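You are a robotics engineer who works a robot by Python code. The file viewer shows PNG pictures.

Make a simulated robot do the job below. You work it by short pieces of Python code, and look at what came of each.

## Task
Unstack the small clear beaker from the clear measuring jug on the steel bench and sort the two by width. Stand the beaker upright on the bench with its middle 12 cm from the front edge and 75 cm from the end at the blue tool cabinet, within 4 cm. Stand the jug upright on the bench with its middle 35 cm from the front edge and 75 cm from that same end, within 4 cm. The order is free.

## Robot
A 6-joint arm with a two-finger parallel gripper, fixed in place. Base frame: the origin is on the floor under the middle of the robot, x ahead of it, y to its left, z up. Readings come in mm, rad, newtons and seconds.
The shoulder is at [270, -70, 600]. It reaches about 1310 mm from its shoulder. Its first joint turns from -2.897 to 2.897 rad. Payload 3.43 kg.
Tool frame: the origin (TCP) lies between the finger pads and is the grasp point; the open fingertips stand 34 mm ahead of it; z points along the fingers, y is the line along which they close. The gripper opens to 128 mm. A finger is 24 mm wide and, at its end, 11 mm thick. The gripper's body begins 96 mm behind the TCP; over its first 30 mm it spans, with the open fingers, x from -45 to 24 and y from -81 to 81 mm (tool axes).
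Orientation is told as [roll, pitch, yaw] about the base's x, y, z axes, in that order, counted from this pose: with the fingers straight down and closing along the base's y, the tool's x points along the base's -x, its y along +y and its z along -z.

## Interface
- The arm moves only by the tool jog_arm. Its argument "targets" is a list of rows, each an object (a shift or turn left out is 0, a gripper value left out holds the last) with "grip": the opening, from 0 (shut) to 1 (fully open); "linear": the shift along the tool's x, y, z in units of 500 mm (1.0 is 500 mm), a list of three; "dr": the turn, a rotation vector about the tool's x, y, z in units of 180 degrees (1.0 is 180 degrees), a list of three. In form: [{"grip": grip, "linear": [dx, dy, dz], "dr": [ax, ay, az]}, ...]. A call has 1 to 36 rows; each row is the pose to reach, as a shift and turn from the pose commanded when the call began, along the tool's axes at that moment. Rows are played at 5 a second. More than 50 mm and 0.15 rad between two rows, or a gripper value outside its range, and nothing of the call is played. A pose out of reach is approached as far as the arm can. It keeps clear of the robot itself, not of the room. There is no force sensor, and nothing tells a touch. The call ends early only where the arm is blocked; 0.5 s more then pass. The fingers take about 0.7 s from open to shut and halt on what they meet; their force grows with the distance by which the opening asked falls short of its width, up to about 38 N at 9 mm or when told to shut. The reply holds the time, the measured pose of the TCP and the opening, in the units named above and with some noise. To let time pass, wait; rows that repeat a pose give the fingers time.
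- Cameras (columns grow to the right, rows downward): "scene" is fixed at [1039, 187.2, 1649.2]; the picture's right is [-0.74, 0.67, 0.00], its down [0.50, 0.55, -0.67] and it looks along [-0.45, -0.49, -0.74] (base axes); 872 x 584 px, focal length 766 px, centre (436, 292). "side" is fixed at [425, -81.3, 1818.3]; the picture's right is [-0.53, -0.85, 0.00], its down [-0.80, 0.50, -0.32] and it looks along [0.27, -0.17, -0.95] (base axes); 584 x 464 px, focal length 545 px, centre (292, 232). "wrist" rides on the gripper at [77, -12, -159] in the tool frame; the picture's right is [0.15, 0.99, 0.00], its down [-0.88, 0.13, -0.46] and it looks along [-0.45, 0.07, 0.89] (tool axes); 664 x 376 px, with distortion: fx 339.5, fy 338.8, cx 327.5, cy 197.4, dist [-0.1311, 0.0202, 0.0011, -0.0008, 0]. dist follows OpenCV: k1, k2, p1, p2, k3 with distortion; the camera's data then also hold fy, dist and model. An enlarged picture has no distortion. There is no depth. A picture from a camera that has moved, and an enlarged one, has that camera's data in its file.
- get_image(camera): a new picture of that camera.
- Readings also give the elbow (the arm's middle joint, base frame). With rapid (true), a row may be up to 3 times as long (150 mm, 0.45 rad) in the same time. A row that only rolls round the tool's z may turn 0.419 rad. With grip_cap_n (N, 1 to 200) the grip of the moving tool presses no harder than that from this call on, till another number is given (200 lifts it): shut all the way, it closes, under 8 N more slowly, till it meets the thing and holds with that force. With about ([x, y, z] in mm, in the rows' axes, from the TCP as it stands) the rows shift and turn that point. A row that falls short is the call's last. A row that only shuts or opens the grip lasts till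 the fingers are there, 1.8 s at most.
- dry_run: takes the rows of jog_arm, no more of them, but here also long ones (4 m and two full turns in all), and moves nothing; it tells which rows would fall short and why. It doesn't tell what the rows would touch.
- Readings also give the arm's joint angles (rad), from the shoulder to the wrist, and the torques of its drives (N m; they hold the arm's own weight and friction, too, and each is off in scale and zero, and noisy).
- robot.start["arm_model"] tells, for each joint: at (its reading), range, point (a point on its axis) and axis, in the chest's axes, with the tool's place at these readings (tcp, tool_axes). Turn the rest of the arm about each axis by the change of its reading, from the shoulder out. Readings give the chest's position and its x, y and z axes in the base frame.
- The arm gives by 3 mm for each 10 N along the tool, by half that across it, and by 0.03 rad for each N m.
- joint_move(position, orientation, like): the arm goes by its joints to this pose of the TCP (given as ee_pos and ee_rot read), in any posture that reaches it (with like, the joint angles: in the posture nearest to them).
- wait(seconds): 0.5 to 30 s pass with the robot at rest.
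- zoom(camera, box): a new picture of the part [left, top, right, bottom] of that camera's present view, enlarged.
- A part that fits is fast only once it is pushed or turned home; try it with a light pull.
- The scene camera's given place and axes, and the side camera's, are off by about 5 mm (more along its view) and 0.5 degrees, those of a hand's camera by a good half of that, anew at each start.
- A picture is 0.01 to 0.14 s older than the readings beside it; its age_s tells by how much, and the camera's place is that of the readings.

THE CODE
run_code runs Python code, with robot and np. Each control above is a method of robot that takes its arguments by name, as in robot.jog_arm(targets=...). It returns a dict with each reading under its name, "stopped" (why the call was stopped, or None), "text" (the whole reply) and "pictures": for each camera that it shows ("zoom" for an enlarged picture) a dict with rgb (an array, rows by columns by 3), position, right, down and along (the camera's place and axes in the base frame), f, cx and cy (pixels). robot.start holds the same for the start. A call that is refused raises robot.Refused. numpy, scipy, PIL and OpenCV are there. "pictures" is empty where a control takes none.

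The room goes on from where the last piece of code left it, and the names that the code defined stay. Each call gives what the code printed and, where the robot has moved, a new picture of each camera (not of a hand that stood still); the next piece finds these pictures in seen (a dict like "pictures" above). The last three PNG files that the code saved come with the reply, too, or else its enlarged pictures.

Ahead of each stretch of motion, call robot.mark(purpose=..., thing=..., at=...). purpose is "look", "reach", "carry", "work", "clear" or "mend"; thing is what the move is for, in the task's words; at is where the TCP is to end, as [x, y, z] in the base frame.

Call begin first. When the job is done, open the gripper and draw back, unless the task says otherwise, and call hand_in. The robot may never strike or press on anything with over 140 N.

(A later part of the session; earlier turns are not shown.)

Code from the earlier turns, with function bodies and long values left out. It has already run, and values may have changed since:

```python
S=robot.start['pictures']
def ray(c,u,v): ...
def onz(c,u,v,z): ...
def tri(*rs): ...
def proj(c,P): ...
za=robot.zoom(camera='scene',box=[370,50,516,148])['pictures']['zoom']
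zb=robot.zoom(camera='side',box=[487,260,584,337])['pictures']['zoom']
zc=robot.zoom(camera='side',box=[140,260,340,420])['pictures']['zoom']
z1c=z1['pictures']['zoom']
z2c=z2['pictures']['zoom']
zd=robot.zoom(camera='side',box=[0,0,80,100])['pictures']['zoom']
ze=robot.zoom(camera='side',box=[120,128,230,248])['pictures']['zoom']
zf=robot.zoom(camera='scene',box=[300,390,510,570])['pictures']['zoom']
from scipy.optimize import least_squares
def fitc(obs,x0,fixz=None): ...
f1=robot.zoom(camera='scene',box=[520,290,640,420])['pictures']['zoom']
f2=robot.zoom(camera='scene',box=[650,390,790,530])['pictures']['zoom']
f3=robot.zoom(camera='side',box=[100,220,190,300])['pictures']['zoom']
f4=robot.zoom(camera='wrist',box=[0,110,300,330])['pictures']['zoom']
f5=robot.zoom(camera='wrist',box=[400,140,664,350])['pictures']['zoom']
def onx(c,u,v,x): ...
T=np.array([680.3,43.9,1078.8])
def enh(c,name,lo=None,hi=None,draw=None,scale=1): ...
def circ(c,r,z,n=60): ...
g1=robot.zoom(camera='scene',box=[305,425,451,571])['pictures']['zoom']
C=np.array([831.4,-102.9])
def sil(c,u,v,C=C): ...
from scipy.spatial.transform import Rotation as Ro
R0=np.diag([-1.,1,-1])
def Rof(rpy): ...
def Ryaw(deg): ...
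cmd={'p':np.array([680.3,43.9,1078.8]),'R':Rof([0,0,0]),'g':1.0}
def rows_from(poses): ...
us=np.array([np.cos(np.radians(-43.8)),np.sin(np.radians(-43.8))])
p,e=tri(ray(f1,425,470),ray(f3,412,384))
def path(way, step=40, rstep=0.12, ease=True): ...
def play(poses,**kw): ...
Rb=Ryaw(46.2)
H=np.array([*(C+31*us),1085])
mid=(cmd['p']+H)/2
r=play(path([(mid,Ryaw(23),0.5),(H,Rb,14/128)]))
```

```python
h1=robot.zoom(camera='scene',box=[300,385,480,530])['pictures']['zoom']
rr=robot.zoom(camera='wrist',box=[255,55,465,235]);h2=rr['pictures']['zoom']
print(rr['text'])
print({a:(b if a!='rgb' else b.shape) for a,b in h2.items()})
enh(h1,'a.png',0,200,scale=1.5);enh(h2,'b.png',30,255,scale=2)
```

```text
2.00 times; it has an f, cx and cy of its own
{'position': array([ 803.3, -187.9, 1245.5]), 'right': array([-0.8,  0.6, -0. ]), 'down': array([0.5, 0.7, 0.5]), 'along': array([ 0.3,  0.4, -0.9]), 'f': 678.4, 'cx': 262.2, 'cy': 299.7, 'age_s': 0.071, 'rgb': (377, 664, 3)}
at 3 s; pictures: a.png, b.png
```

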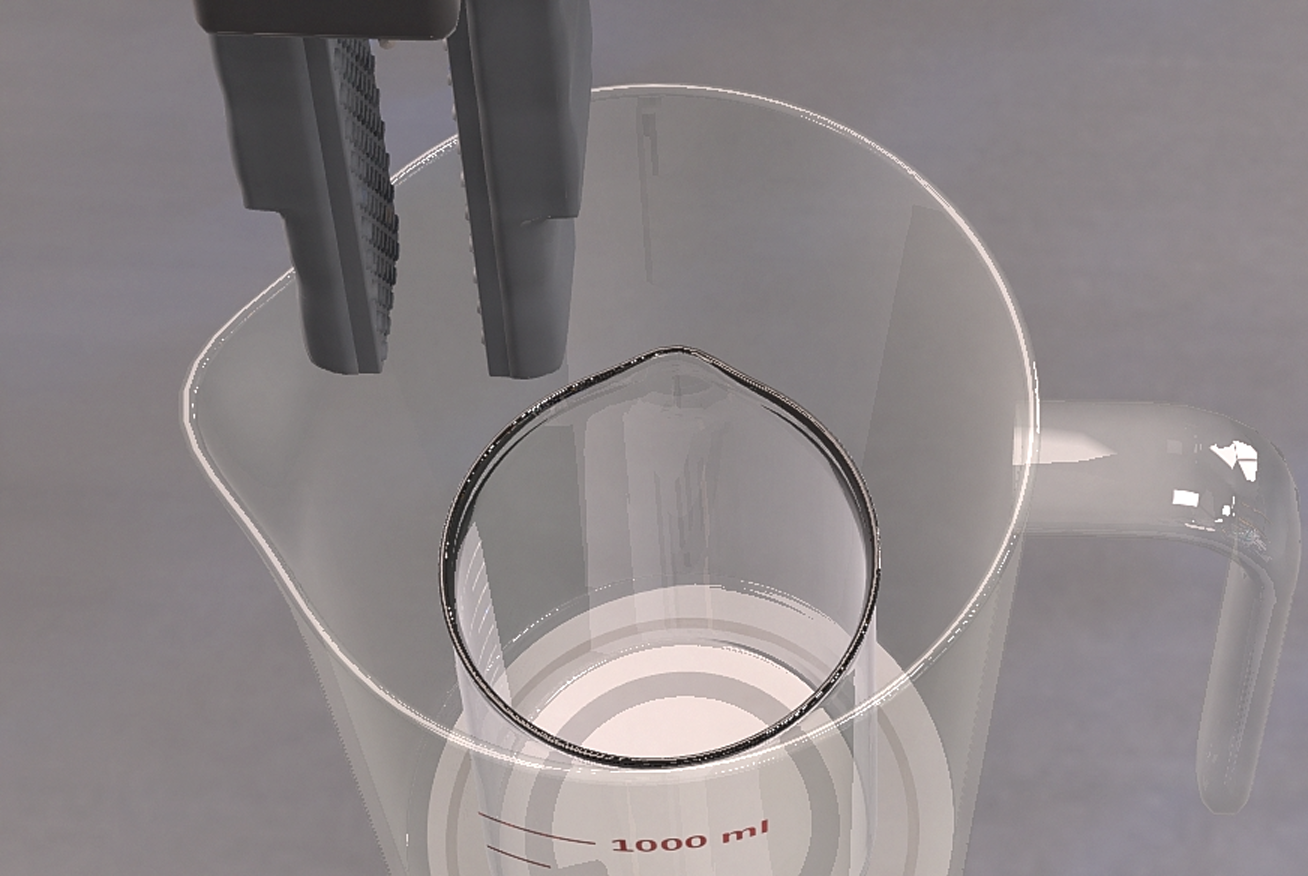

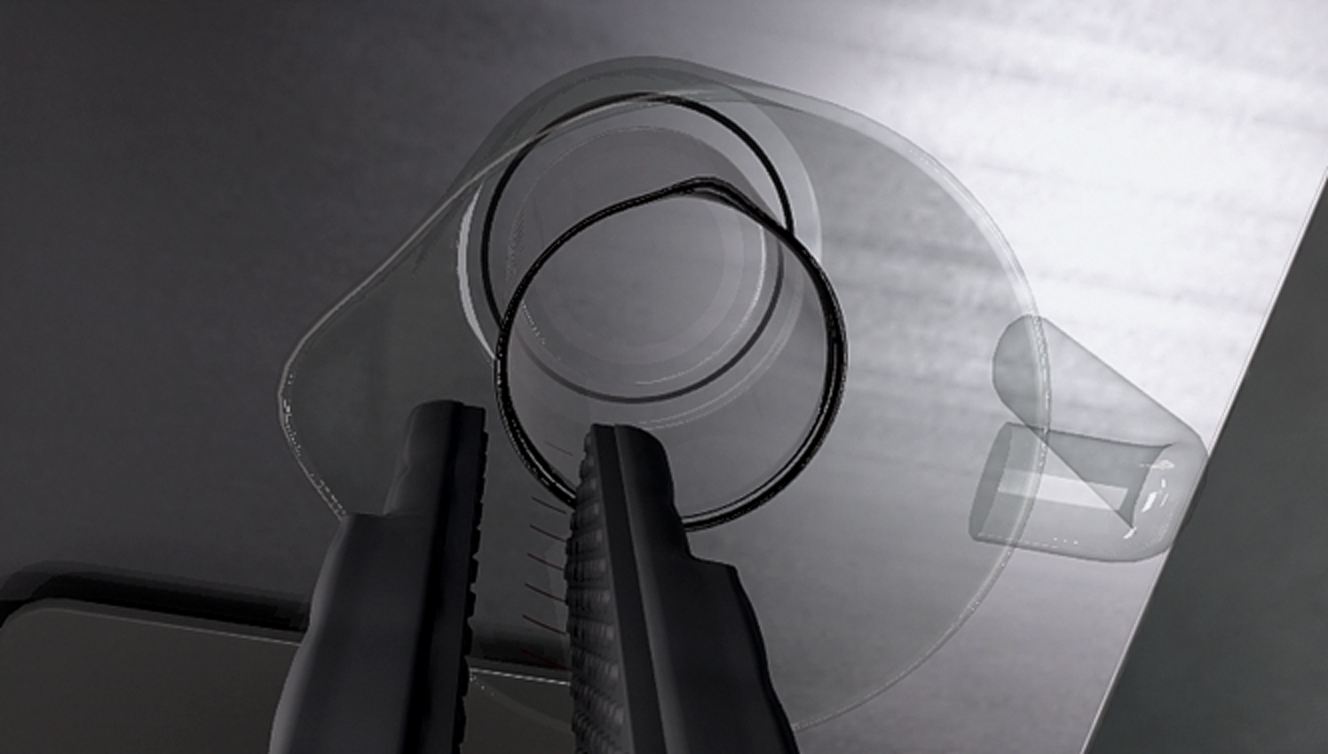

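```python
T1=np.array([852.9,-125.2,1085.8]);R1=Rof([-0.002,-0.003,0.804]);Rs=Rof([0.001,0.001,0.001])
def adj(c,d,Rt=None):
    c=dict(c);dp=np.array(d[:3]);w=np.array(d[3:6])
    if Rt is not None: dp=Rt@dp;w=Rt@w
    M=Ro.from_rotvec(w).as_matrix()
    c['position']=c['position']+dp
    for k in('right','down','along'): c[k]=M@c[k]
    return c
sc=lambda pts,s:[((u+.5)/s-.5,(v+.5)/s-.5) for u,v in pts]
cams={'zf':(zf,0,None),'h1':(h1,0,None),'f1':(f1,0,None),'f2':(f2,0,None),'za':(za,0,None),'z1':(z1c,0,None),'sc':(S['scene'],0,None),
      'ze':(ze,1,None),'f3':(f3,1,None),'zb':(zb,1,None),'z2':(z2c,1,None),'si':(S['side'],1,None),'zc':(zc,1,None),
      'h2':(h2,2,R1),'f4':(f4,2,Rs),'f5':(f5,2,Rs),'w0':(S['wrist'],2,Rs),'w1':(seen['wrist'],2,R1)}
known=[('f1',(352,535),T+Rs@[-12,-65.2,34]),('f1',(425,470),T+Rs@[12,-65.2,34]),('f2',(255,482),T+Rs@[-12,65.2,34]),('f3',(412,384),T+Rs@[12,-65.2,34]),
 ('f4',(472,60),T+Rs@[12,-65.2,34]),('f4',(472,114),T+Rs@[-12,-65.2,34]),('f5',(183,56),T+Rs@[12,65.2,34]),('f5',(166,106),T+Rs@[-12,65.2,34]),
 ('h1',sc([(378,374)],1.5)[0],T1+R1@[-12,-8.3,34]),('h1',sc([(488,376)],1.5)[0],T1+R1@[-12,8.3,34]),
 ('h2',sc([(484,407)],2)[0],T1+R1@[12,-8.3,34]),('h2',sc([(592,424)],2)[0],T1+R1@[12,8.3,34])]
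jr=[('zf',[(385,30),(300,47),(480,50),(550,100),(588,170),(594,215),(580,280),(540,340),(470,386),(390,398),(300,385),(240,350)]),
 ('ze',[(112,195),(120,150),(150,107),(125,255),(160,297),(220,319),(280,317),(340,290),(385,238),(400,180),(388,130)]),
 ('h2',sc([(700,94),(800,103),(900,145),(985,225),(1035,320),(1045,400),(1035,480),(1000,570),(930,655),(820,718)],2))]
br=[('zf',[(275,300),(285,252),(315,211),(470,215),(500,255),(507,295),(495,340),(450,381),(390,394),(330,380),(290,343)]),
 ('ze',[(201,237),(212,200),(240,171),(283,158),(325,169),(353,197),(213,276),(240,299),(275,306),(310,298)]),
 ('h2',sc([(501,370),(513,305),(550,249),(600,215),(810,262),(835,315),(840,360),(825,425),(780,485),(700,523),(550,483),(515,435)],2))]
pairs=[[('za',(252,423)),('zb',(510,108))],[('za',(522,442)),('zb',(475,357))],[('sc',(402,245)),('si',(405,243))],
 [('z1',(166,207)),('z2',(316,57)),('h2',(141,197))],[('z1',(403,183)),('z2',(371,243)),('h2',(353,91))]]
edge=[('sc',[(526,5),(535,150),(544,300),(553,450),(561,580)]),('h2',sc([(1326,170),(1210,450),(1087,750)],2))]
def camx(n,x):
    c,i,Rt=cams[n];return adj(c,x[6*i:6*i+6],Rt)
def res(x,show=False):
    out=list(x[:18]/np.array([5,5,6,.009,.009,.009]*2+[3,3,3,.005,.005,.005]))
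    parts={}
    k=[]
    for n,uv,P in known:
        o,d=ray(camx(n,x),*uv);k+=list(np.cross(P-o,d)/0.7)
    parts['known']=k
    for nm,obs,p in(('jr',jr,x[18:22]),('br',br,x[22:26])):
        k=[]
        for n,pts in obs:
            c=camx(n,x);k+=[(np.linalg.norm(onz(c,u,v,p[2])[:2]-p[:2])-p[3])/0.7 for u,v in pts]
        parts[nm]=k
    k=[]
    for j,pr in enumerate(pairs):
        rs=[ray(camx(n,x),*uv) for n,uv in pr];P,e=tri(*rs)
        for o,d in rs:k+=list(np.cross(P-o,d)/1.0)
        if j<3:k.append((P[2]-x[26])/2)
        if show:print(P)
    parts['pairs']=k
    k=[]
    for n,pts in edge:
        c=camx(n,x);k+=[(onz(c,u,v,x[26])[:2]@[np.cos(x[27]),np.sin(x[27])]-x[28])/1.5 for u,v in pts]
    parts['edge']=k
    for a,b in parts.items():
        out+=b
        if show:print(a,np.array(b))
    return np.array(out)
x0=np.r_[np.zeros(18),831,-102,1030,58,831,-102,985,34,895,-np.pi/4,490]
sol=least_squares(res,x0,x_scale='jac');X=sol.x;res(X,True)
sd=np.sqrt(np.diag(np.linalg.inv(sol.jac.T@sol.jac)))
for i in range(3):print(X[6*i:6*i+3],np.degrees(X[6*i+3:6*i+6]).round(2).tolist())
print('jug',X[18:22],sd[18:22],'beaker',X[22:26],sd[22:26],'bench',X[26],sd[26],np.degrees(X[27]),X[28])
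```

```text
[ 354.  -616.3  884.5]
[ 304.2 -559.6  884.3]
[ 560.1 -404.8  888.6]
[ 882.1 -151.5 1024.5]
[ 804.8 -129.5  976.8]
known [ 0.4  1.1 -0.6  0.1  0.4 -0.2 -1.   0.1  0.6  0.6  0.3  0.2 -2.5 -0.8
 -0.7 -2.4  0.2 -1.2 -2.4 -0.6 -1.1 -2.9  0.8 -1.   1.1  1.2 -0.9  0.5
  0.8 -0.6  2.4  2.2  1.1  2.2  1.5  0.8]
jr [ 0.2  1.2 -1.4 -1.5 -1.  -0.4  0.2  1.1  1.3 -1.1 -0.8 -0.8 -0.6  0.6
 -0.2  0.   1.  -0.3 -0.3 -0.   0.1  0.6  0.1  0.2  0.2  0.1 -0.2  0.4
  0.1  0.   0.7  0.9 -0.5]
br [ 0.6  0.2  1.  -2.  -1.1 -0.2  1.1  0.8 -0.5 -0.2  0.  -0.5 -0.6  0.3
  0.6  0.   0.3 -0.2  0.2 -0.1 -0.4 -0.8 -0.3  0.2  0.   0.4  0.3  0.3
  0.6  0.8  0.2 -0.6 -0.7]
pairs [-0.1 -0.   0.1  0.1  0.  -0.  -0.3 -0.1 -0.   0.1  0.1  0.  -0.  -0.4
  0.4  0.1 -0.3 -0.4 -0.2  0.   1.8 -0.3 -0.1  0.1  0.6 -0.4  0.4 -0.4
  0.6 -0.  -1.   0.1  0.3  0.8  1.   0.3  0.1 -0.8 -0.2]
edge [ 0.2 -0.3 -0.5 -0.5 -0.7  1.6  0.8 -0.5]
[ 4.5 -1.6 -2.8] [0.46, 0.01, -0.19]
[ 0.7 -2.8 -3.2] [0.26, 0.35, -0.02]
[-1.3 -1.3  4.2] [-0.03, -0.04, -0.03]
jug [ 831.5 -102.2 1024.5   58.7] [0.4 0.4 0.7 0.2] beaker [ 831.7 -102.4  976.8   34.3] [0.4 0.4 0.9 0.1] bench 885.0683498322575 2.8123332097131724 -45.40821427196818 487.0563279963612
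at 3 s; pictures: none, as the robot has not moved
```

```python
np.set_printoptions(precision=3,suppress=True)
for nm,c,Tt,Rt in [('w0',S['wrist'],T,Rs),('f4',f4,T,Rs),('w1',seen['wrist'],T1,R1),('r',r['pictures']['wrist'],T1,R1),('h2',h2,T1,R1)]:
    print(nm,c['position'],Rt.T@(c['position']-Tt),Rt.T@c['right'],Rt.T@c['along'])
for i in range(4):
    q=robot.get_image(camera='wrist');c=q['pictures']['wrist'];print(q.get('ee_pos'),q.get('ee_rot'),c['position'])
print(R1)
```

```text
Traceback (most recent call last):
  File "code14", line 3, in <module>
    for nm,c,Tt,Rt in [('w0',S['wrist'],T,Rs),('f4',f4,T,Rs),('w1',seen['wrist'],T1,R1),('r',r['pictures']['wrist'],T1,R1),('h2',h2,T1,R1)]:
                                                                                             ~~~~~~~~~~~~~^^^^^^^^^
KeyError: 'wrist'
at 3 s; pictures: none, as the robot has not moved
```

```python
for i in range(5):
    q=robot.get_image(camera='wrist');c=q['pictures']['wrist'];print(q.get('ee_pos'),q.get('ee_rot'),c['position'],R1.T@(c['position']-T1),R1.T@c['along'])
print(R1)
```

```text
None None [ 803.3 -187.9 1245.5] [  79.087   -8.104 -159.922] [-0.451  0.065  0.89 ]
None None [ 803.3 -187.9 1245.5] [  79.087   -8.104 -159.922] [-0.451  0.065  0.89 ]
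None None [ 803.3 -187.9 1245.5] [  79.087   -8.104 -159.922] [-0.451  0.065  0.89 ]
None None [ 803.3 -187.9 1245.5] [  79.087   -8.104 -159.922] [-0.451  0.065  0.89 ]
None None [ 803.3 -187.9 1245.5] [  79.087   -8.104 -159.922] [-0.451  0.065  0.89 ]
[[-0.694 -0.72   0.004]
 [-0.72   0.694  0.001]
 [-0.003 -0.002 -1.   ]]
at 3 s; pictures: none, as the robot has not moved
```

```python
np.set_printoptions(precision=1,suppress=True)
def camx(n,x):
    c,i,Rt=cams[n];d=np.array(x[6*i:6*i+6])
    if n in('f4','f5','w0'): d[:3]=x[29:32]
    return adj(c,d,Rt)
def res2(x,show=False): return np.r_[res(x,show),x[29:32]/4]
sol=least_squares(res2,np.r_[X[:29],0,0,0],x_scale='jac');X=sol.x;res2(X,True)
sd=np.sqrt(np.diag(np.linalg.inv(sol.jac.T@sol.jac)))
for i in range(3):print(X[6*i:6*i+3],np.degrees(X[6*i+3:6*i+6]).round(2).tolist())
print(X[29:])
print('jug',X[18:22],sd[18:22],'beaker',X[22:26],sd[22:26],'bench',X[26],sd[26],np.degrees(X[27]),X[28])
print('beaker centre in tool',R1.T@(X[22:25]-T1),'jug',R1.T@(X[18:21]-T1))
# beaker base seen from the wrist, and the spout's outline
c=camx('h2',X)
print([ (onz(c,u/2,v/2,X[20])[:2]-X[18:20])@np.array([us,[-us[1],us[0]]]).T for u,v in [(283,395),(300,345),(345,300),(400,255),(300,450),(335,505)]])
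```

```text
[ 352.7 -620.9  882.4]
[ 302.5 -563.9  882. ]
[ 560.  -407.7  887.1]
[ 883.4 -152.8 1024. ]
[ 805.7 -130.7  975.9]
known [ 0.2  0.7 -0.4 -0.1  0.1  0.  -0.5 -0.4  0.4 -0.   0.3  0.  -0.2 -0.4
  0.  -0.2  0.4 -0.2  0.5 -0.7 -0.1 -0.1  0.7  0.2  0.2  0.1 -0.1 -0.3
 -0.3  0.2  0.3  0.3  0.1  0.3 -0.4 -0.1]
jr [ 0.3  1.3 -1.2 -1.3 -0.7 -0.1  0.5  1.4  1.4 -1.1 -1.  -1.  -0.6  0.6
 -0.2 -0.   1.  -0.3 -0.3 -0.1  0.   0.5  0.1  0.5  0.3  0.  -0.5  0.1
 -0.3 -0.3  0.5  0.8 -0.4]
br [ 0.2 -0.1  0.8 -1.7 -0.8  0.1  1.4  0.8 -0.6 -0.6 -0.4 -0.5 -0.6  0.2
  0.5 -0.1  0.1 -0.2  0.2 -0.1 -0.5 -0.3  0.2  0.5  0.2  0.2  0.1  0.1
  0.4  0.8  0.3 -0.2 -0.2]
pairs [-0.1 -0.   0.1  0.2  0.1 -0.1 -0.4 -0.1 -0.   0.1  0.2  0.1 -0.1 -0.6
  0.3  0.1 -0.3 -0.4 -0.2  0.   1.9 -0.1  0.1 -0.1  0.8 -0.4  0.5 -0.8
  0.2 -0.2 -0.9  0.2  0.2  0.9  0.9  0.3 -0.1 -0.9 -0.2]
edge [ 0.2 -0.3 -0.4 -0.4 -0.6  1.2  0.6 -0.4]
[4.4 0.4 0.1] [0.36, -0.14, -0.13]
[-0.7 -1.6 -0.4] [0.12, 0.31, -0.03]
[-1.  -3.4  2.4] [-0.04, 0.06, 0.1]
[-1.3  0.7  3.3]
jug [ 832.4 -103.  1024.    59. ] [0.4 0.4 0.8 0.2] beaker [ 832.7 -103.5  975.9   34.5] [0.4 0.4 1.  0.2] bench 883.2380259625731 2.91323880196396 -45.33182735024515 488.1426149435707
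beaker centre in tool [ -1.3  29.8 109.9] jug [-1.6 30.2 61.8]
[array([71.4, -1.3]), array([ 69.2, -10.3]), array([ 62.4, -18.9]), array([ 54.2, -27.4]), array([68. ,  8.2]), array([61.2, 17.6])]
at 3 s; pictures: none, as the robot has not moved
```

```python
CB=X[22:24].copy();CJ=X[18:20].copy()
off=cmd['p']-T1;print(off)
G=np.array([*(CB+31.0*us),986.])
robot.mark(purpose='reach',thing='small clear beaker',at=G.tolist())
P=np.array([*G[:2],1015.])+off
r=play(path([(P,Rb,14/128)],step=25))
h3=robot.zoom(camera='scene',box=[320,420,466,520])['pictures']['zoom']
h4=robot.zoom(camera='wrist',box=[255,95,455,235])['pictures']['zoom']
enh(h3,'a.png',0,200,scale=1.5);enh(h4,'b.png',0,220,scale=2)
```

```text
[ 0.9  0.8 -0.8]
clock: 4.3
ee_pos: [853.3, -123.3, 1015.4]
ee_rot: [-0.003, -0.004, 0.803]
grip_width: 14.3
joint angles: [0.091, 0.105, 0.0, 1.34, 0.002, 1.691, -0.894]
joint torques: [0.7, -18.09, 0.72, -12.04, -0.05, 0.24, -0.05]
elbow: [374.5, -80.1, 1163.8]
joints allow a turn about the tool's z of: [3.84, -2.094]
chest position: [271.0, -1.1, 598.2]
chest axes: [[1.0, 0.0, -0.0016], [0.0, 1.0, 0.0008], [0.0016, -0.0008, 1.0]]
stopped None cmd [ 856.  -124.1 1014.2]
at 4 s; pictures: scene, wrist, side, a.png, b.png
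```

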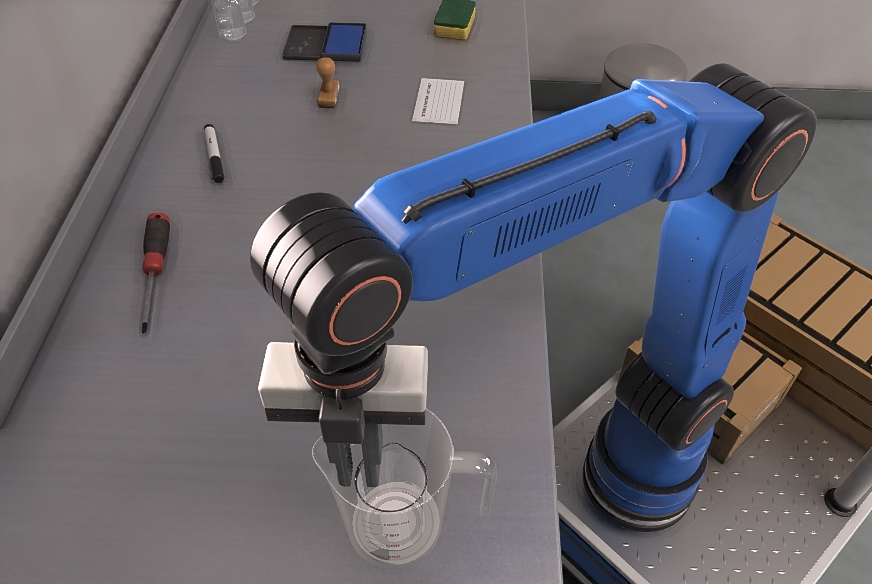

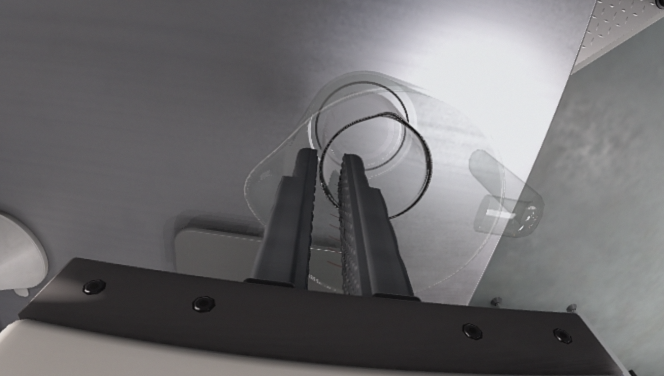

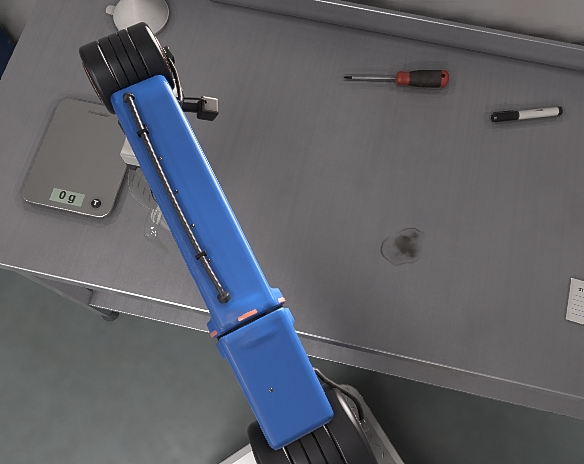

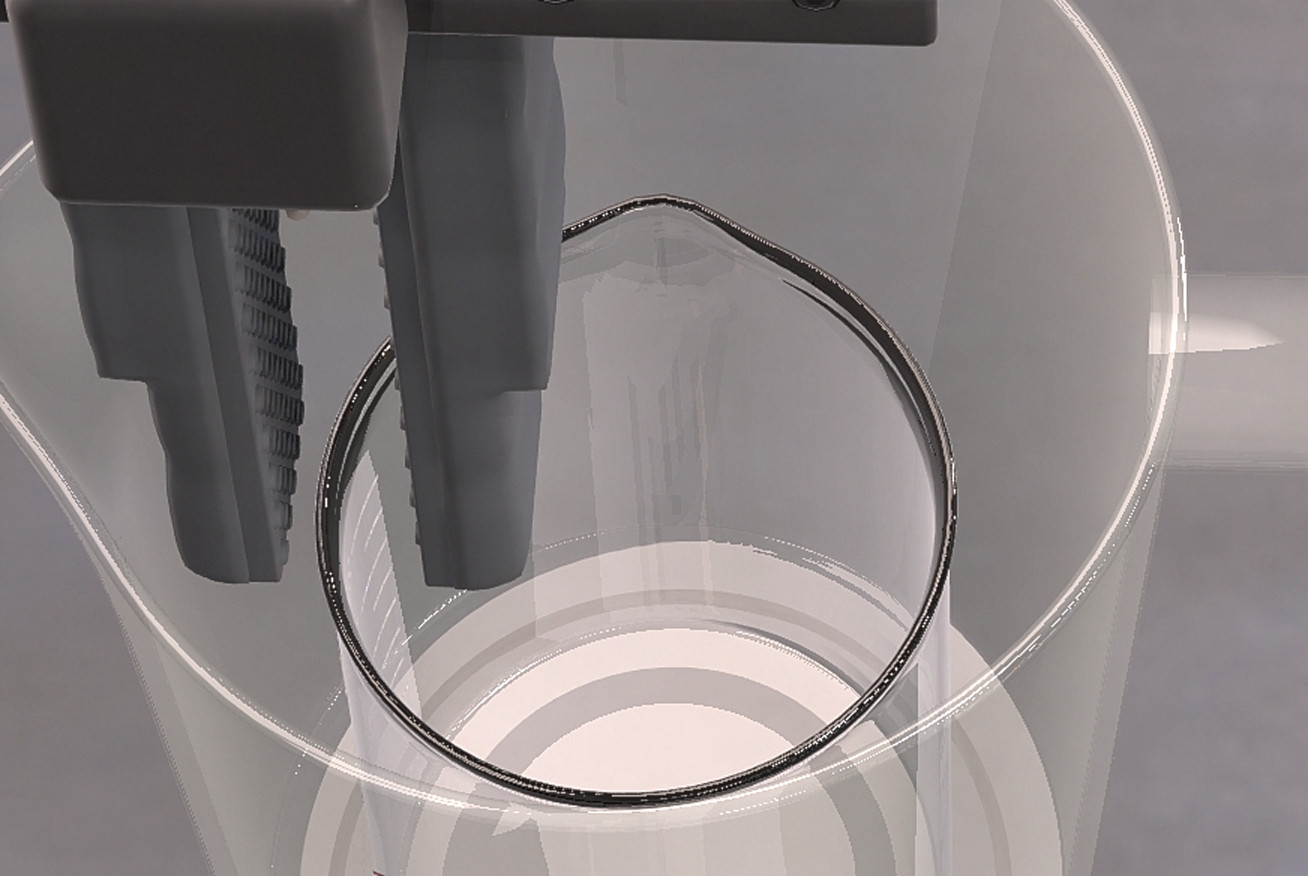

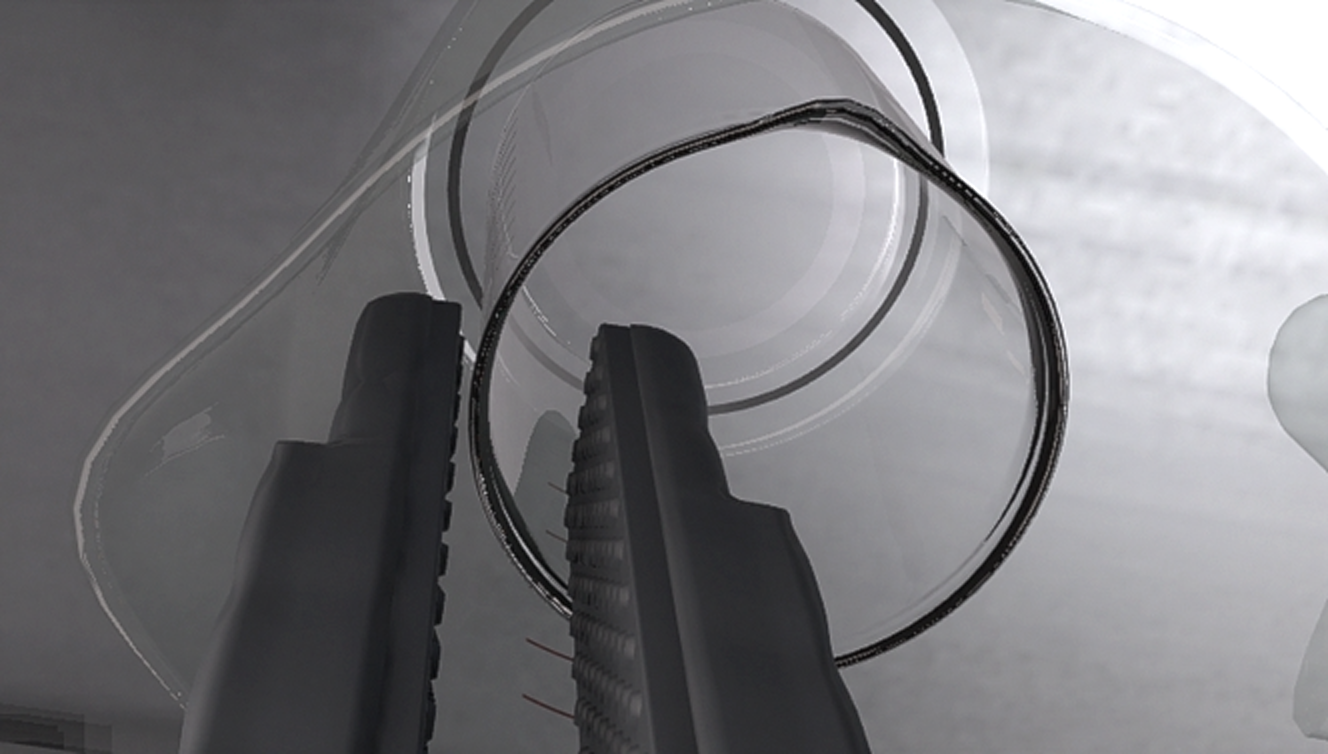

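```python
p0=cmd['p'].copy();u3=np.r_[us,0]
poses=[(p0+[0,0,-8]+0.5*u3,Rb,14/128),(p0+[0,0,-18]+1.0*u3,Rb,14/128),(p0+[0,0,-26]+1.5*u3,Rb,14/128),(p0+[0,0,-29]+1.8*u3,Rb,14/128),(p0+[0,0,-29]+1.8*u3,Rb,0)]
r=play(poses,grip_cap_n=20)
h3=robot.zoom(camera='scene',box=[320,440,466,560])['pictures']['zoom']
h4=robot.zoom(camera='wrist',box=[255,95,465,255])['pictures']['zoom']
enh(h3,'a.png',0,200,scale=1.5);enh(h4,'b.png',0,220,scale=2)
```

```text
clock: 6.6
ee_pos: [855.5, -123.5, 988.0]
ee_rot: [0.004, -0.006, 0.802]
grip_width: 5.7
joint angles: [0.094, 0.099, 0.0, 1.407, 0.003, 1.632, -0.897]
joint torques: [0.52, -17.71, 0.29, -12.12, -0.17, 0.02, -0.06]
elbow: [369.6, -77.9, 1163.4]
joints allow a turn about the tool's z of: [3.84, -2.094]
chest position: [271.0, -1.1, 598.2]
chest axes: [[1.0, 0.0, -0.0016], [0.0, 1.0, 0.0008], [0.0016, -0.0008, 1.0]]
stopped None cmd [ 857.3 -125.4  985.2]
at 7 s; pictures: scene, wrist, side, a.png, b.png
```

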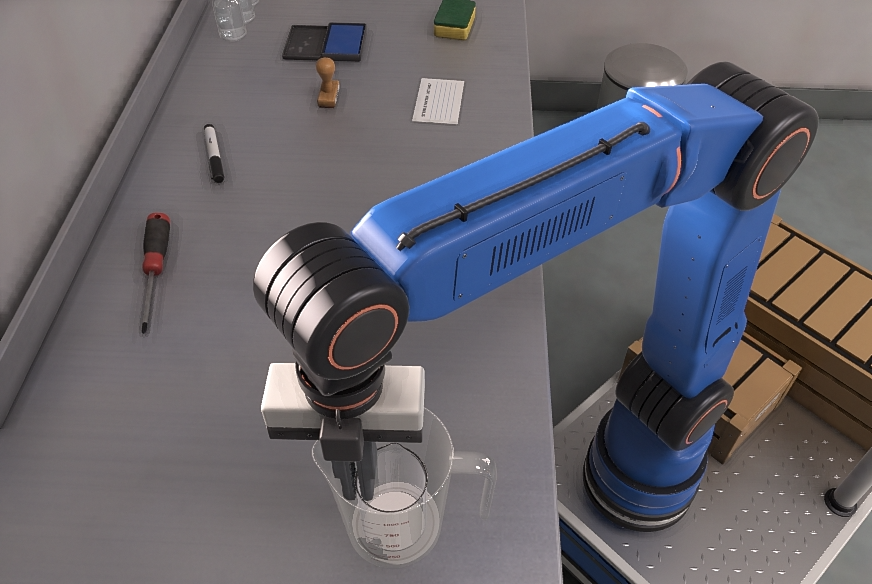

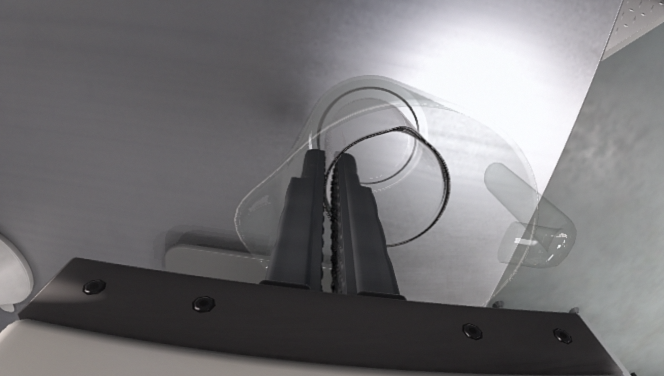

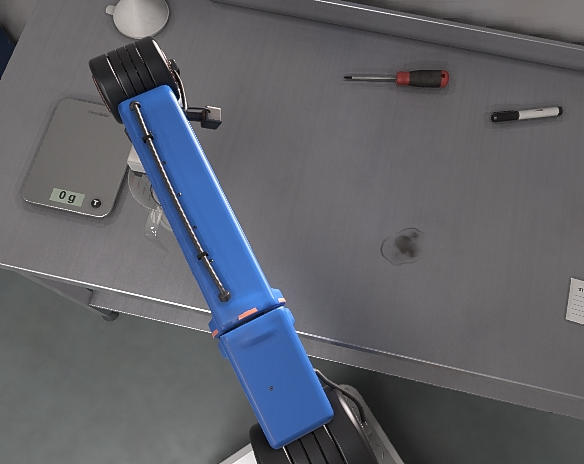

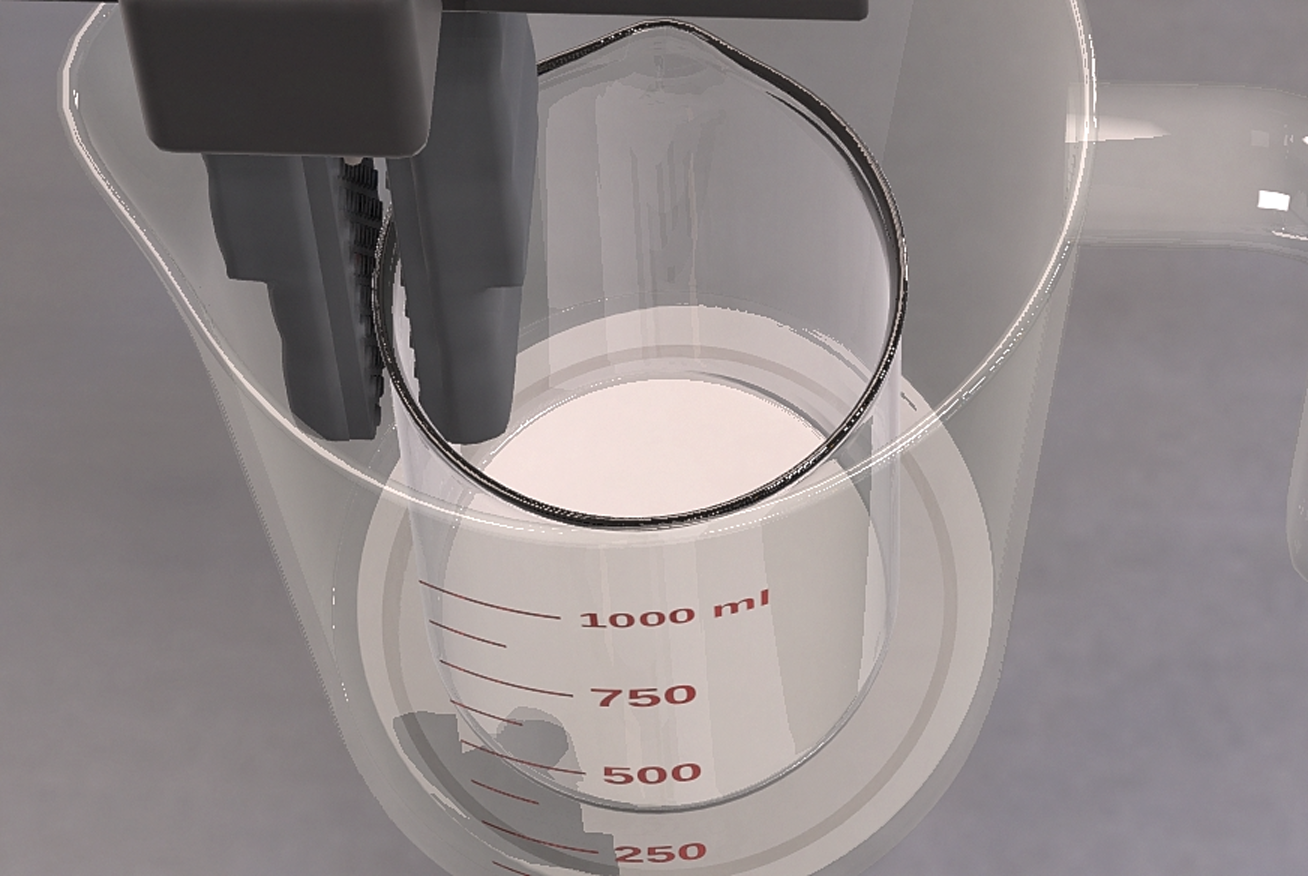

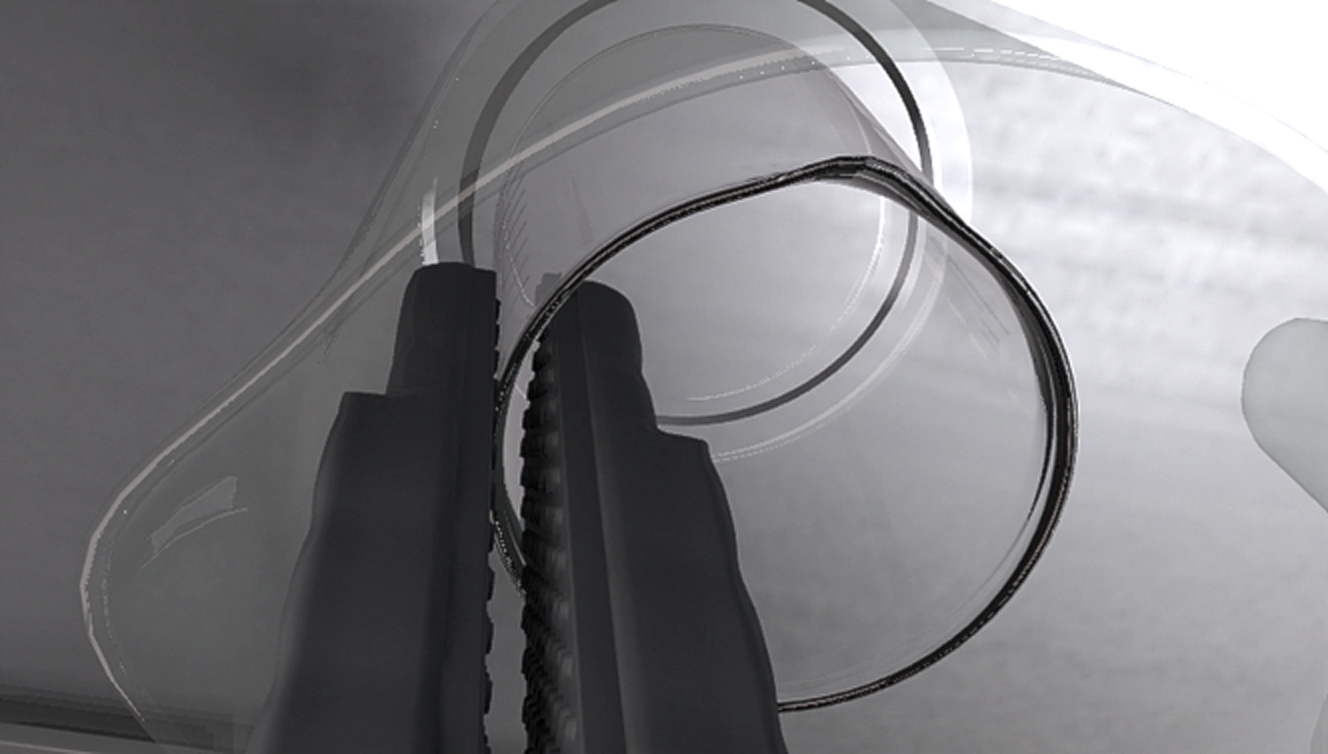

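```python
# bench frame from the fitted edges
nb=np.array([np.cos(X[27]),np.sin(X[27])]);ab=np.array([nb[1],-nb[0]])
ZB=885.
cz=adj(zd,X[6:12]);ends=[onz(cz,*p,ZB)[:2]@ab for p in [(173,0),(73,217),(0,377)]]
print(nb,ab,ends)
A0=np.mean(ends)
def bench(a,b): return ab*(A0+a)+nb*(X[28]+b)
def tobench(p): return np.array([p[:2]@ab-A0,p[:2]@nb-X[28]])
TB=bench(750,120);TJ=bench(750,350);print(TB,TJ,tobench(CJ))
robot.mark(purpose='carry',thing='small clear beaker',at=[*(TB+32*us),986])
p0=cmd['p'].copy()
r=play(path([(p0+[0,0,25]-1.5*u3,Rb,0),(p0+[0,0,172]-1.5*u3,Rb,0)],step=25))
h4=robot.zoom(camera='wrist',box=[255,95,465,255])['pictures']['zoom']
enh(h4,'b.png',0,220,scale=2)
```

```text
[ 0.7 -0.7] [-0.7 -0.7] [np.float64(-950.6952063657578), np.float64(-949.977310377418), np.float64(-949.1720104268504)]
[ 569.7 -291.9] [ 731.4 -455.5] [430.4 170.3]
clock: 8.9
ee_pos: [853.7, -124.5, 1149.5]
ee_rot: [-0.004, -0.002, 0.803]
grip_width: 0.7
joint angles: [0.089, 0.209, 0.0, 0.913, -0.002, 2.012, -0.894]
joint torques: [0.43, -20.28, 0.62, -9.95, -0.03, 0.15, -0.03]
elbow: [433.6, -83.2, 1150.2]
out of reach, approached as far as the arm can: row 9 (row 9: joint 5 at its end (1 is at the shoulder); short by 10.0 mm and 0.0 rad)
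joints allow a turn about the tool's z of: [3.84, -2.094]
chest position: [271.0, -1.1, 598.1]
chest axes: [[1.0, 0.0, -0.0017], [0.0, 1.0, 0.0009], [0.0017, -0.0009, 1.0]]
stopped None cmd [ 856.2 -124.3 1157.2]
at 9 s; pictures: scene, wrist, side, b.png
```

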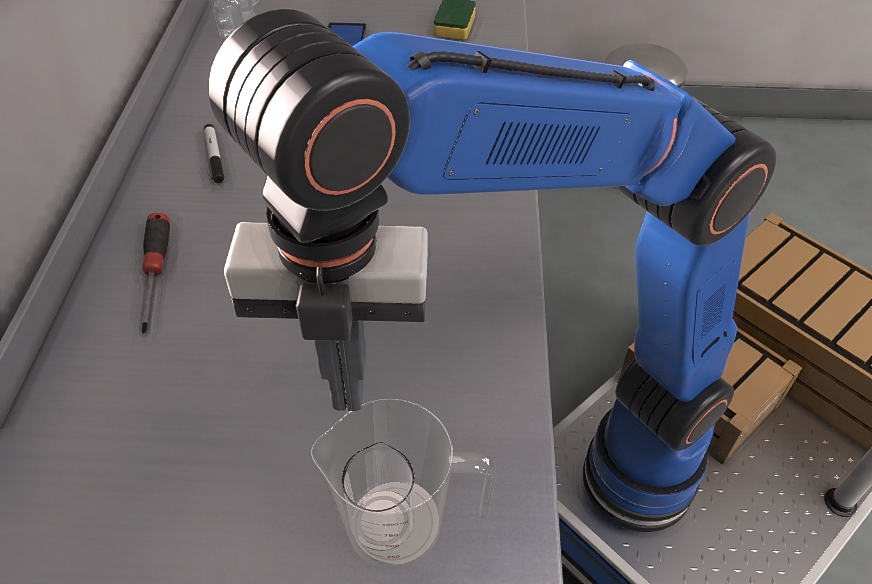

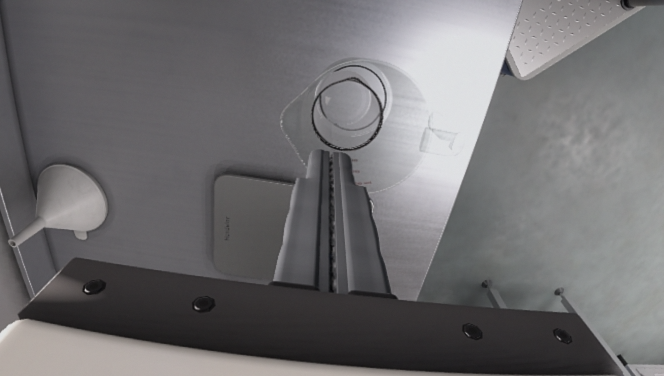

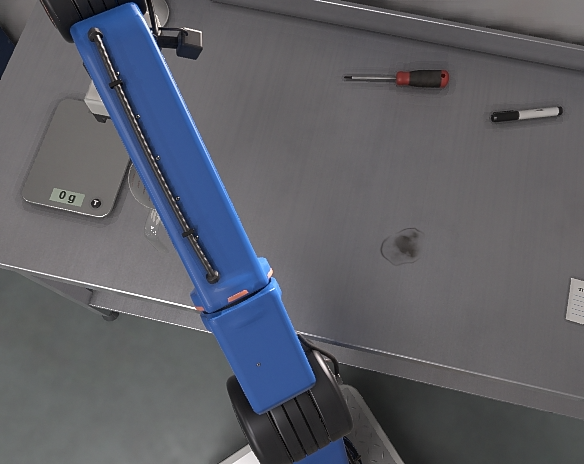

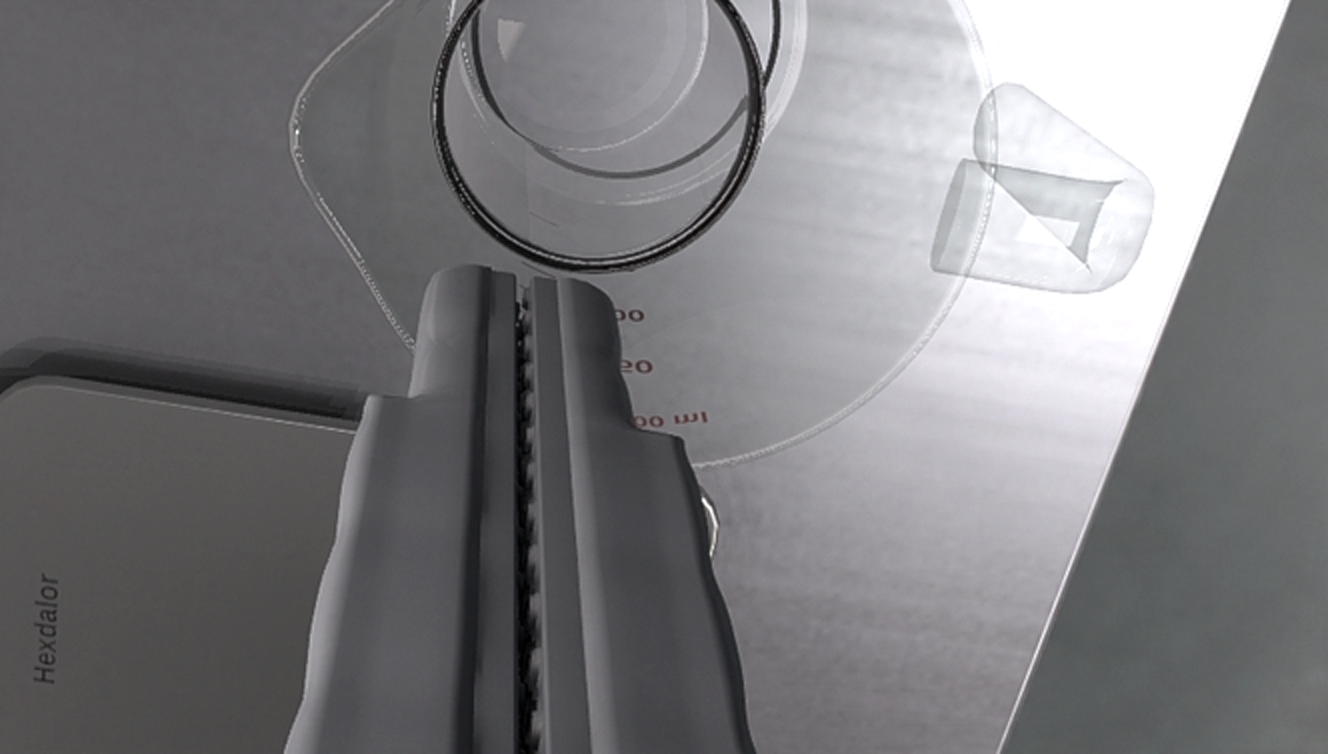

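```python
print(r.keys())
k1=robot.zoom(camera='scene',box=[305,395,500,570])['pictures']['zoom']
k3=robot.zoom(camera='scene',box=[320,435,446,565])['pictures']['zoom']
k2=robot.zoom(camera='wrist',box=[270,50,440,200])['pictures']['zoom']
enh(k1,'a.png',0,200,scale=1.5);enh(k2,'b.png',0,240,scale=2);enh(k3,'c.png',50,200,scale=1.5)
```

```text
dict_keys(['stopped', 'text', 'clock', 'ee_pos', 'ee_rot', 'grip_width', 'joint angles', 'joint torques', 'elbow', 'out of reach, approached as far as the arm can', "joints allow a turn about the tool's z of", 'chest position', 'chest axes', 'pictures'])
at 9 s; pictures: a.png, b.png, c.png
```

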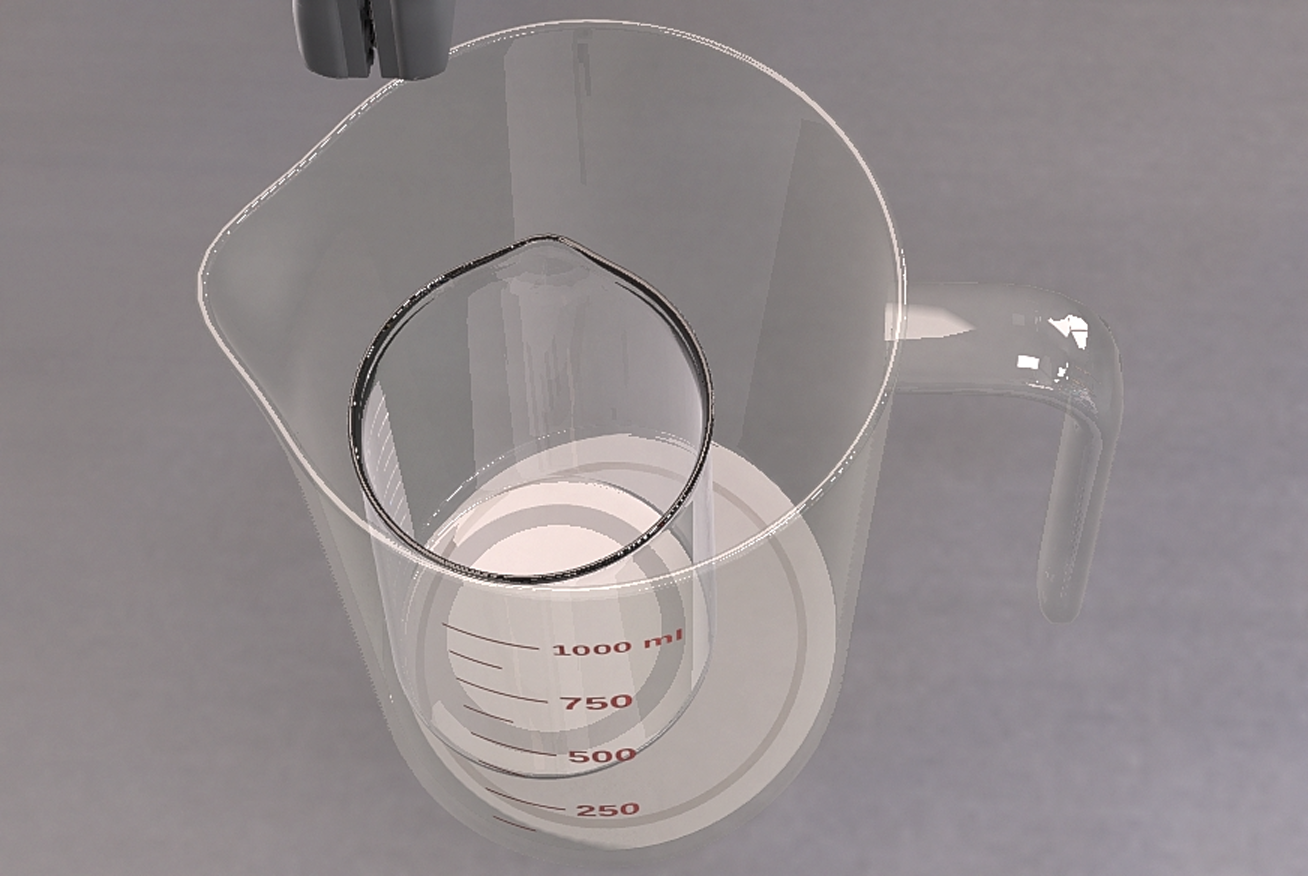

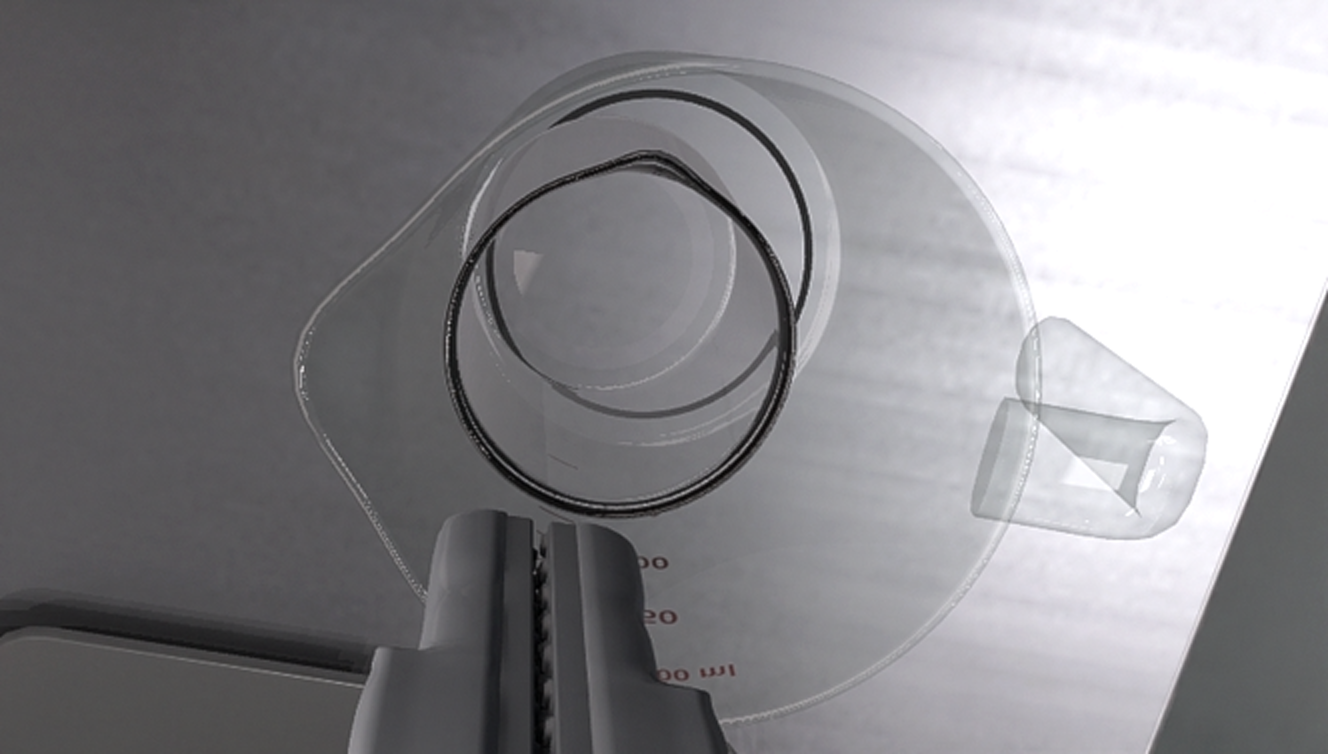

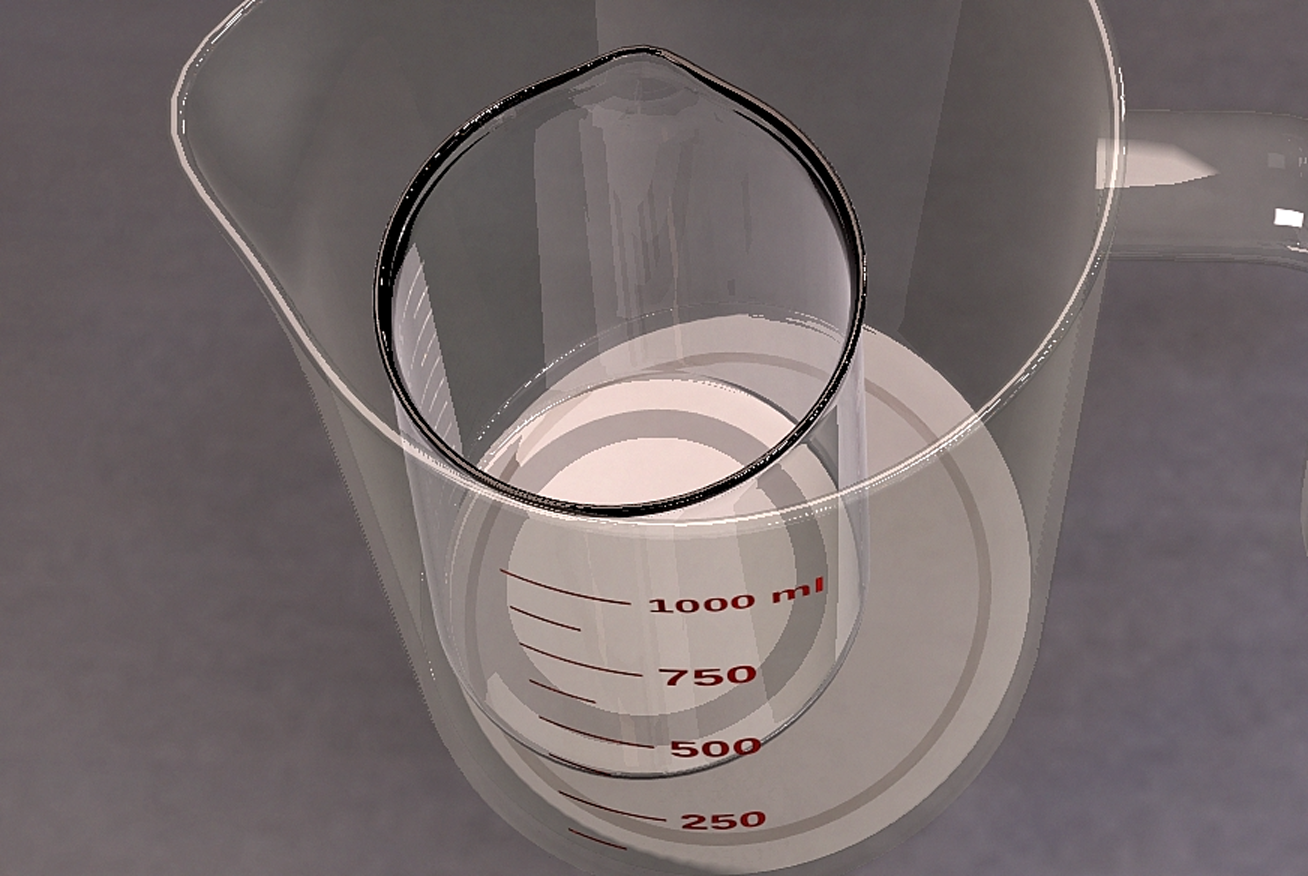

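```python
cs=lambda c:adj(c,X[0:6])
T2=np.array(r['ee_pos']);R2=Rof(r['ee_rot'])
cw=lambda c,R:adj(c,X[12:18],R)
ob=[(cs(k3),sc([(381,300),(398,220),(450,143),(520,95),(780,125),(835,190),(860,270),(845,365),(790,445),(700,497),(620,511),(520,493),(430,425)],1.5))]
ow=[(cw(k2,R2),sc([(450,345),(465,275),(505,217),(770,255),(790,330),(780,400),(730,470),(625,511),(530,485),(470,420)],2))]
print(fitc(ob,[840,-110,976,34],975.9));print(fitc(ow,[840,-110,976,34],975.9));print(fitc(ob+ow,[840,-110,976,34]))
oj=[(cs(k1),sc([(590,20),(480,40),(720,45),(830,120),(890,220),(904,310),(880,420),(810,510),(700,572),(570,590),(440,565)],1.5))]
print(fitc(oj,[830,-100,1024,59],1024.))
print('base',fitc([(cs(k3),sc([(650,777),(560,758),(750,752),(830,685),(670,373),(560,400)],1.5))],[840,-110,888,33],888.))
```

```text
(array([ 841.4, -113. ,  976. ,   34.5]), array([-0.1,  0. ,  0.4,  0.6, -0.4, -0.5, -0.2,  0.2,  0.6,  0.3,  0.1,
       -0.2, -0.8]))
(array([ 841.6, -113.7,  976. ,   34.4]), array([ 0.1,  0.1,  0.2, -0.2, -0.3,  0.2,  0.3,  0.1, -0.3, -0.3]))
(array([ 841.4, -113.4,  975.1,   34.5]), array([-0.4, -0.2,  0.2,  0.5, -0.2, -0.2,  0.1,  0.4,  0.7,  0.3,  0. ,
       -0.4, -1. ,  0.4,  0.3,  0.3, -0.5, -0.6, -0.1,  0.1,  0.2, -0.1,
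        0. ]))
(array([  833.1,  -103.7, -5592.2,    58.9]), array([ 0.6,  0.4, -0.1, -0.7, -0.7, -0.3,  0.8,  0.9,  0.3, -0.7, -0.5]))
base (array([ 842. , -110.8,  887.4,   33.3]), array([ 0.1, -0. , -0. , -0. ,  0.1, -0.1]))
at 9 s; pictures: none, as the robot has not moved
```

```python
CB=np.array([841.5,-113.2]);CJ=np.array([833.1,-103.7])
cmd['p']=T2+[1.5,0,-1]
G=np.array([*(CB-0.7*us),945.])
robot.mark(purpose='mend',thing='small clear beaker',at=G.tolist())
off=np.array([1.5,0,-1])
r=play(path([(np.array([*G[:2],1075])+off,Rb,6/128),(np.array([*G[:2],1020])+off,Rb,12/128)],step=35),grip_cap_n=200)
```

```text
clock: 11.4
ee_pos: [840.5, -111.2, 1020.6]
ee_rot: [-0.001, -0.008, 0.803]
grip_width: 12.0
joint angles: [0.075, 0.08, 0.0, 1.361, 0.003, 1.689, -0.876]
joint torques: [0.64, -17.18, 0.81, -11.83, -0.11, 0.2, -0.14]
elbow: [360.5, -74.9, 1169.2]
joints allow a turn about the tool's z of: [3.84, -2.094]
chest position: [270.9, -1.1, 598.2]
chest axes: [[1.0, 0.0, -0.0016], [0.0, 1.0, 0.0008], [0.0016, -0.0008, 1.0]]
stopped None cmd [ 842.5 -112.7 1019. ]
at 11 s; pictures: scene, wrist, side
```

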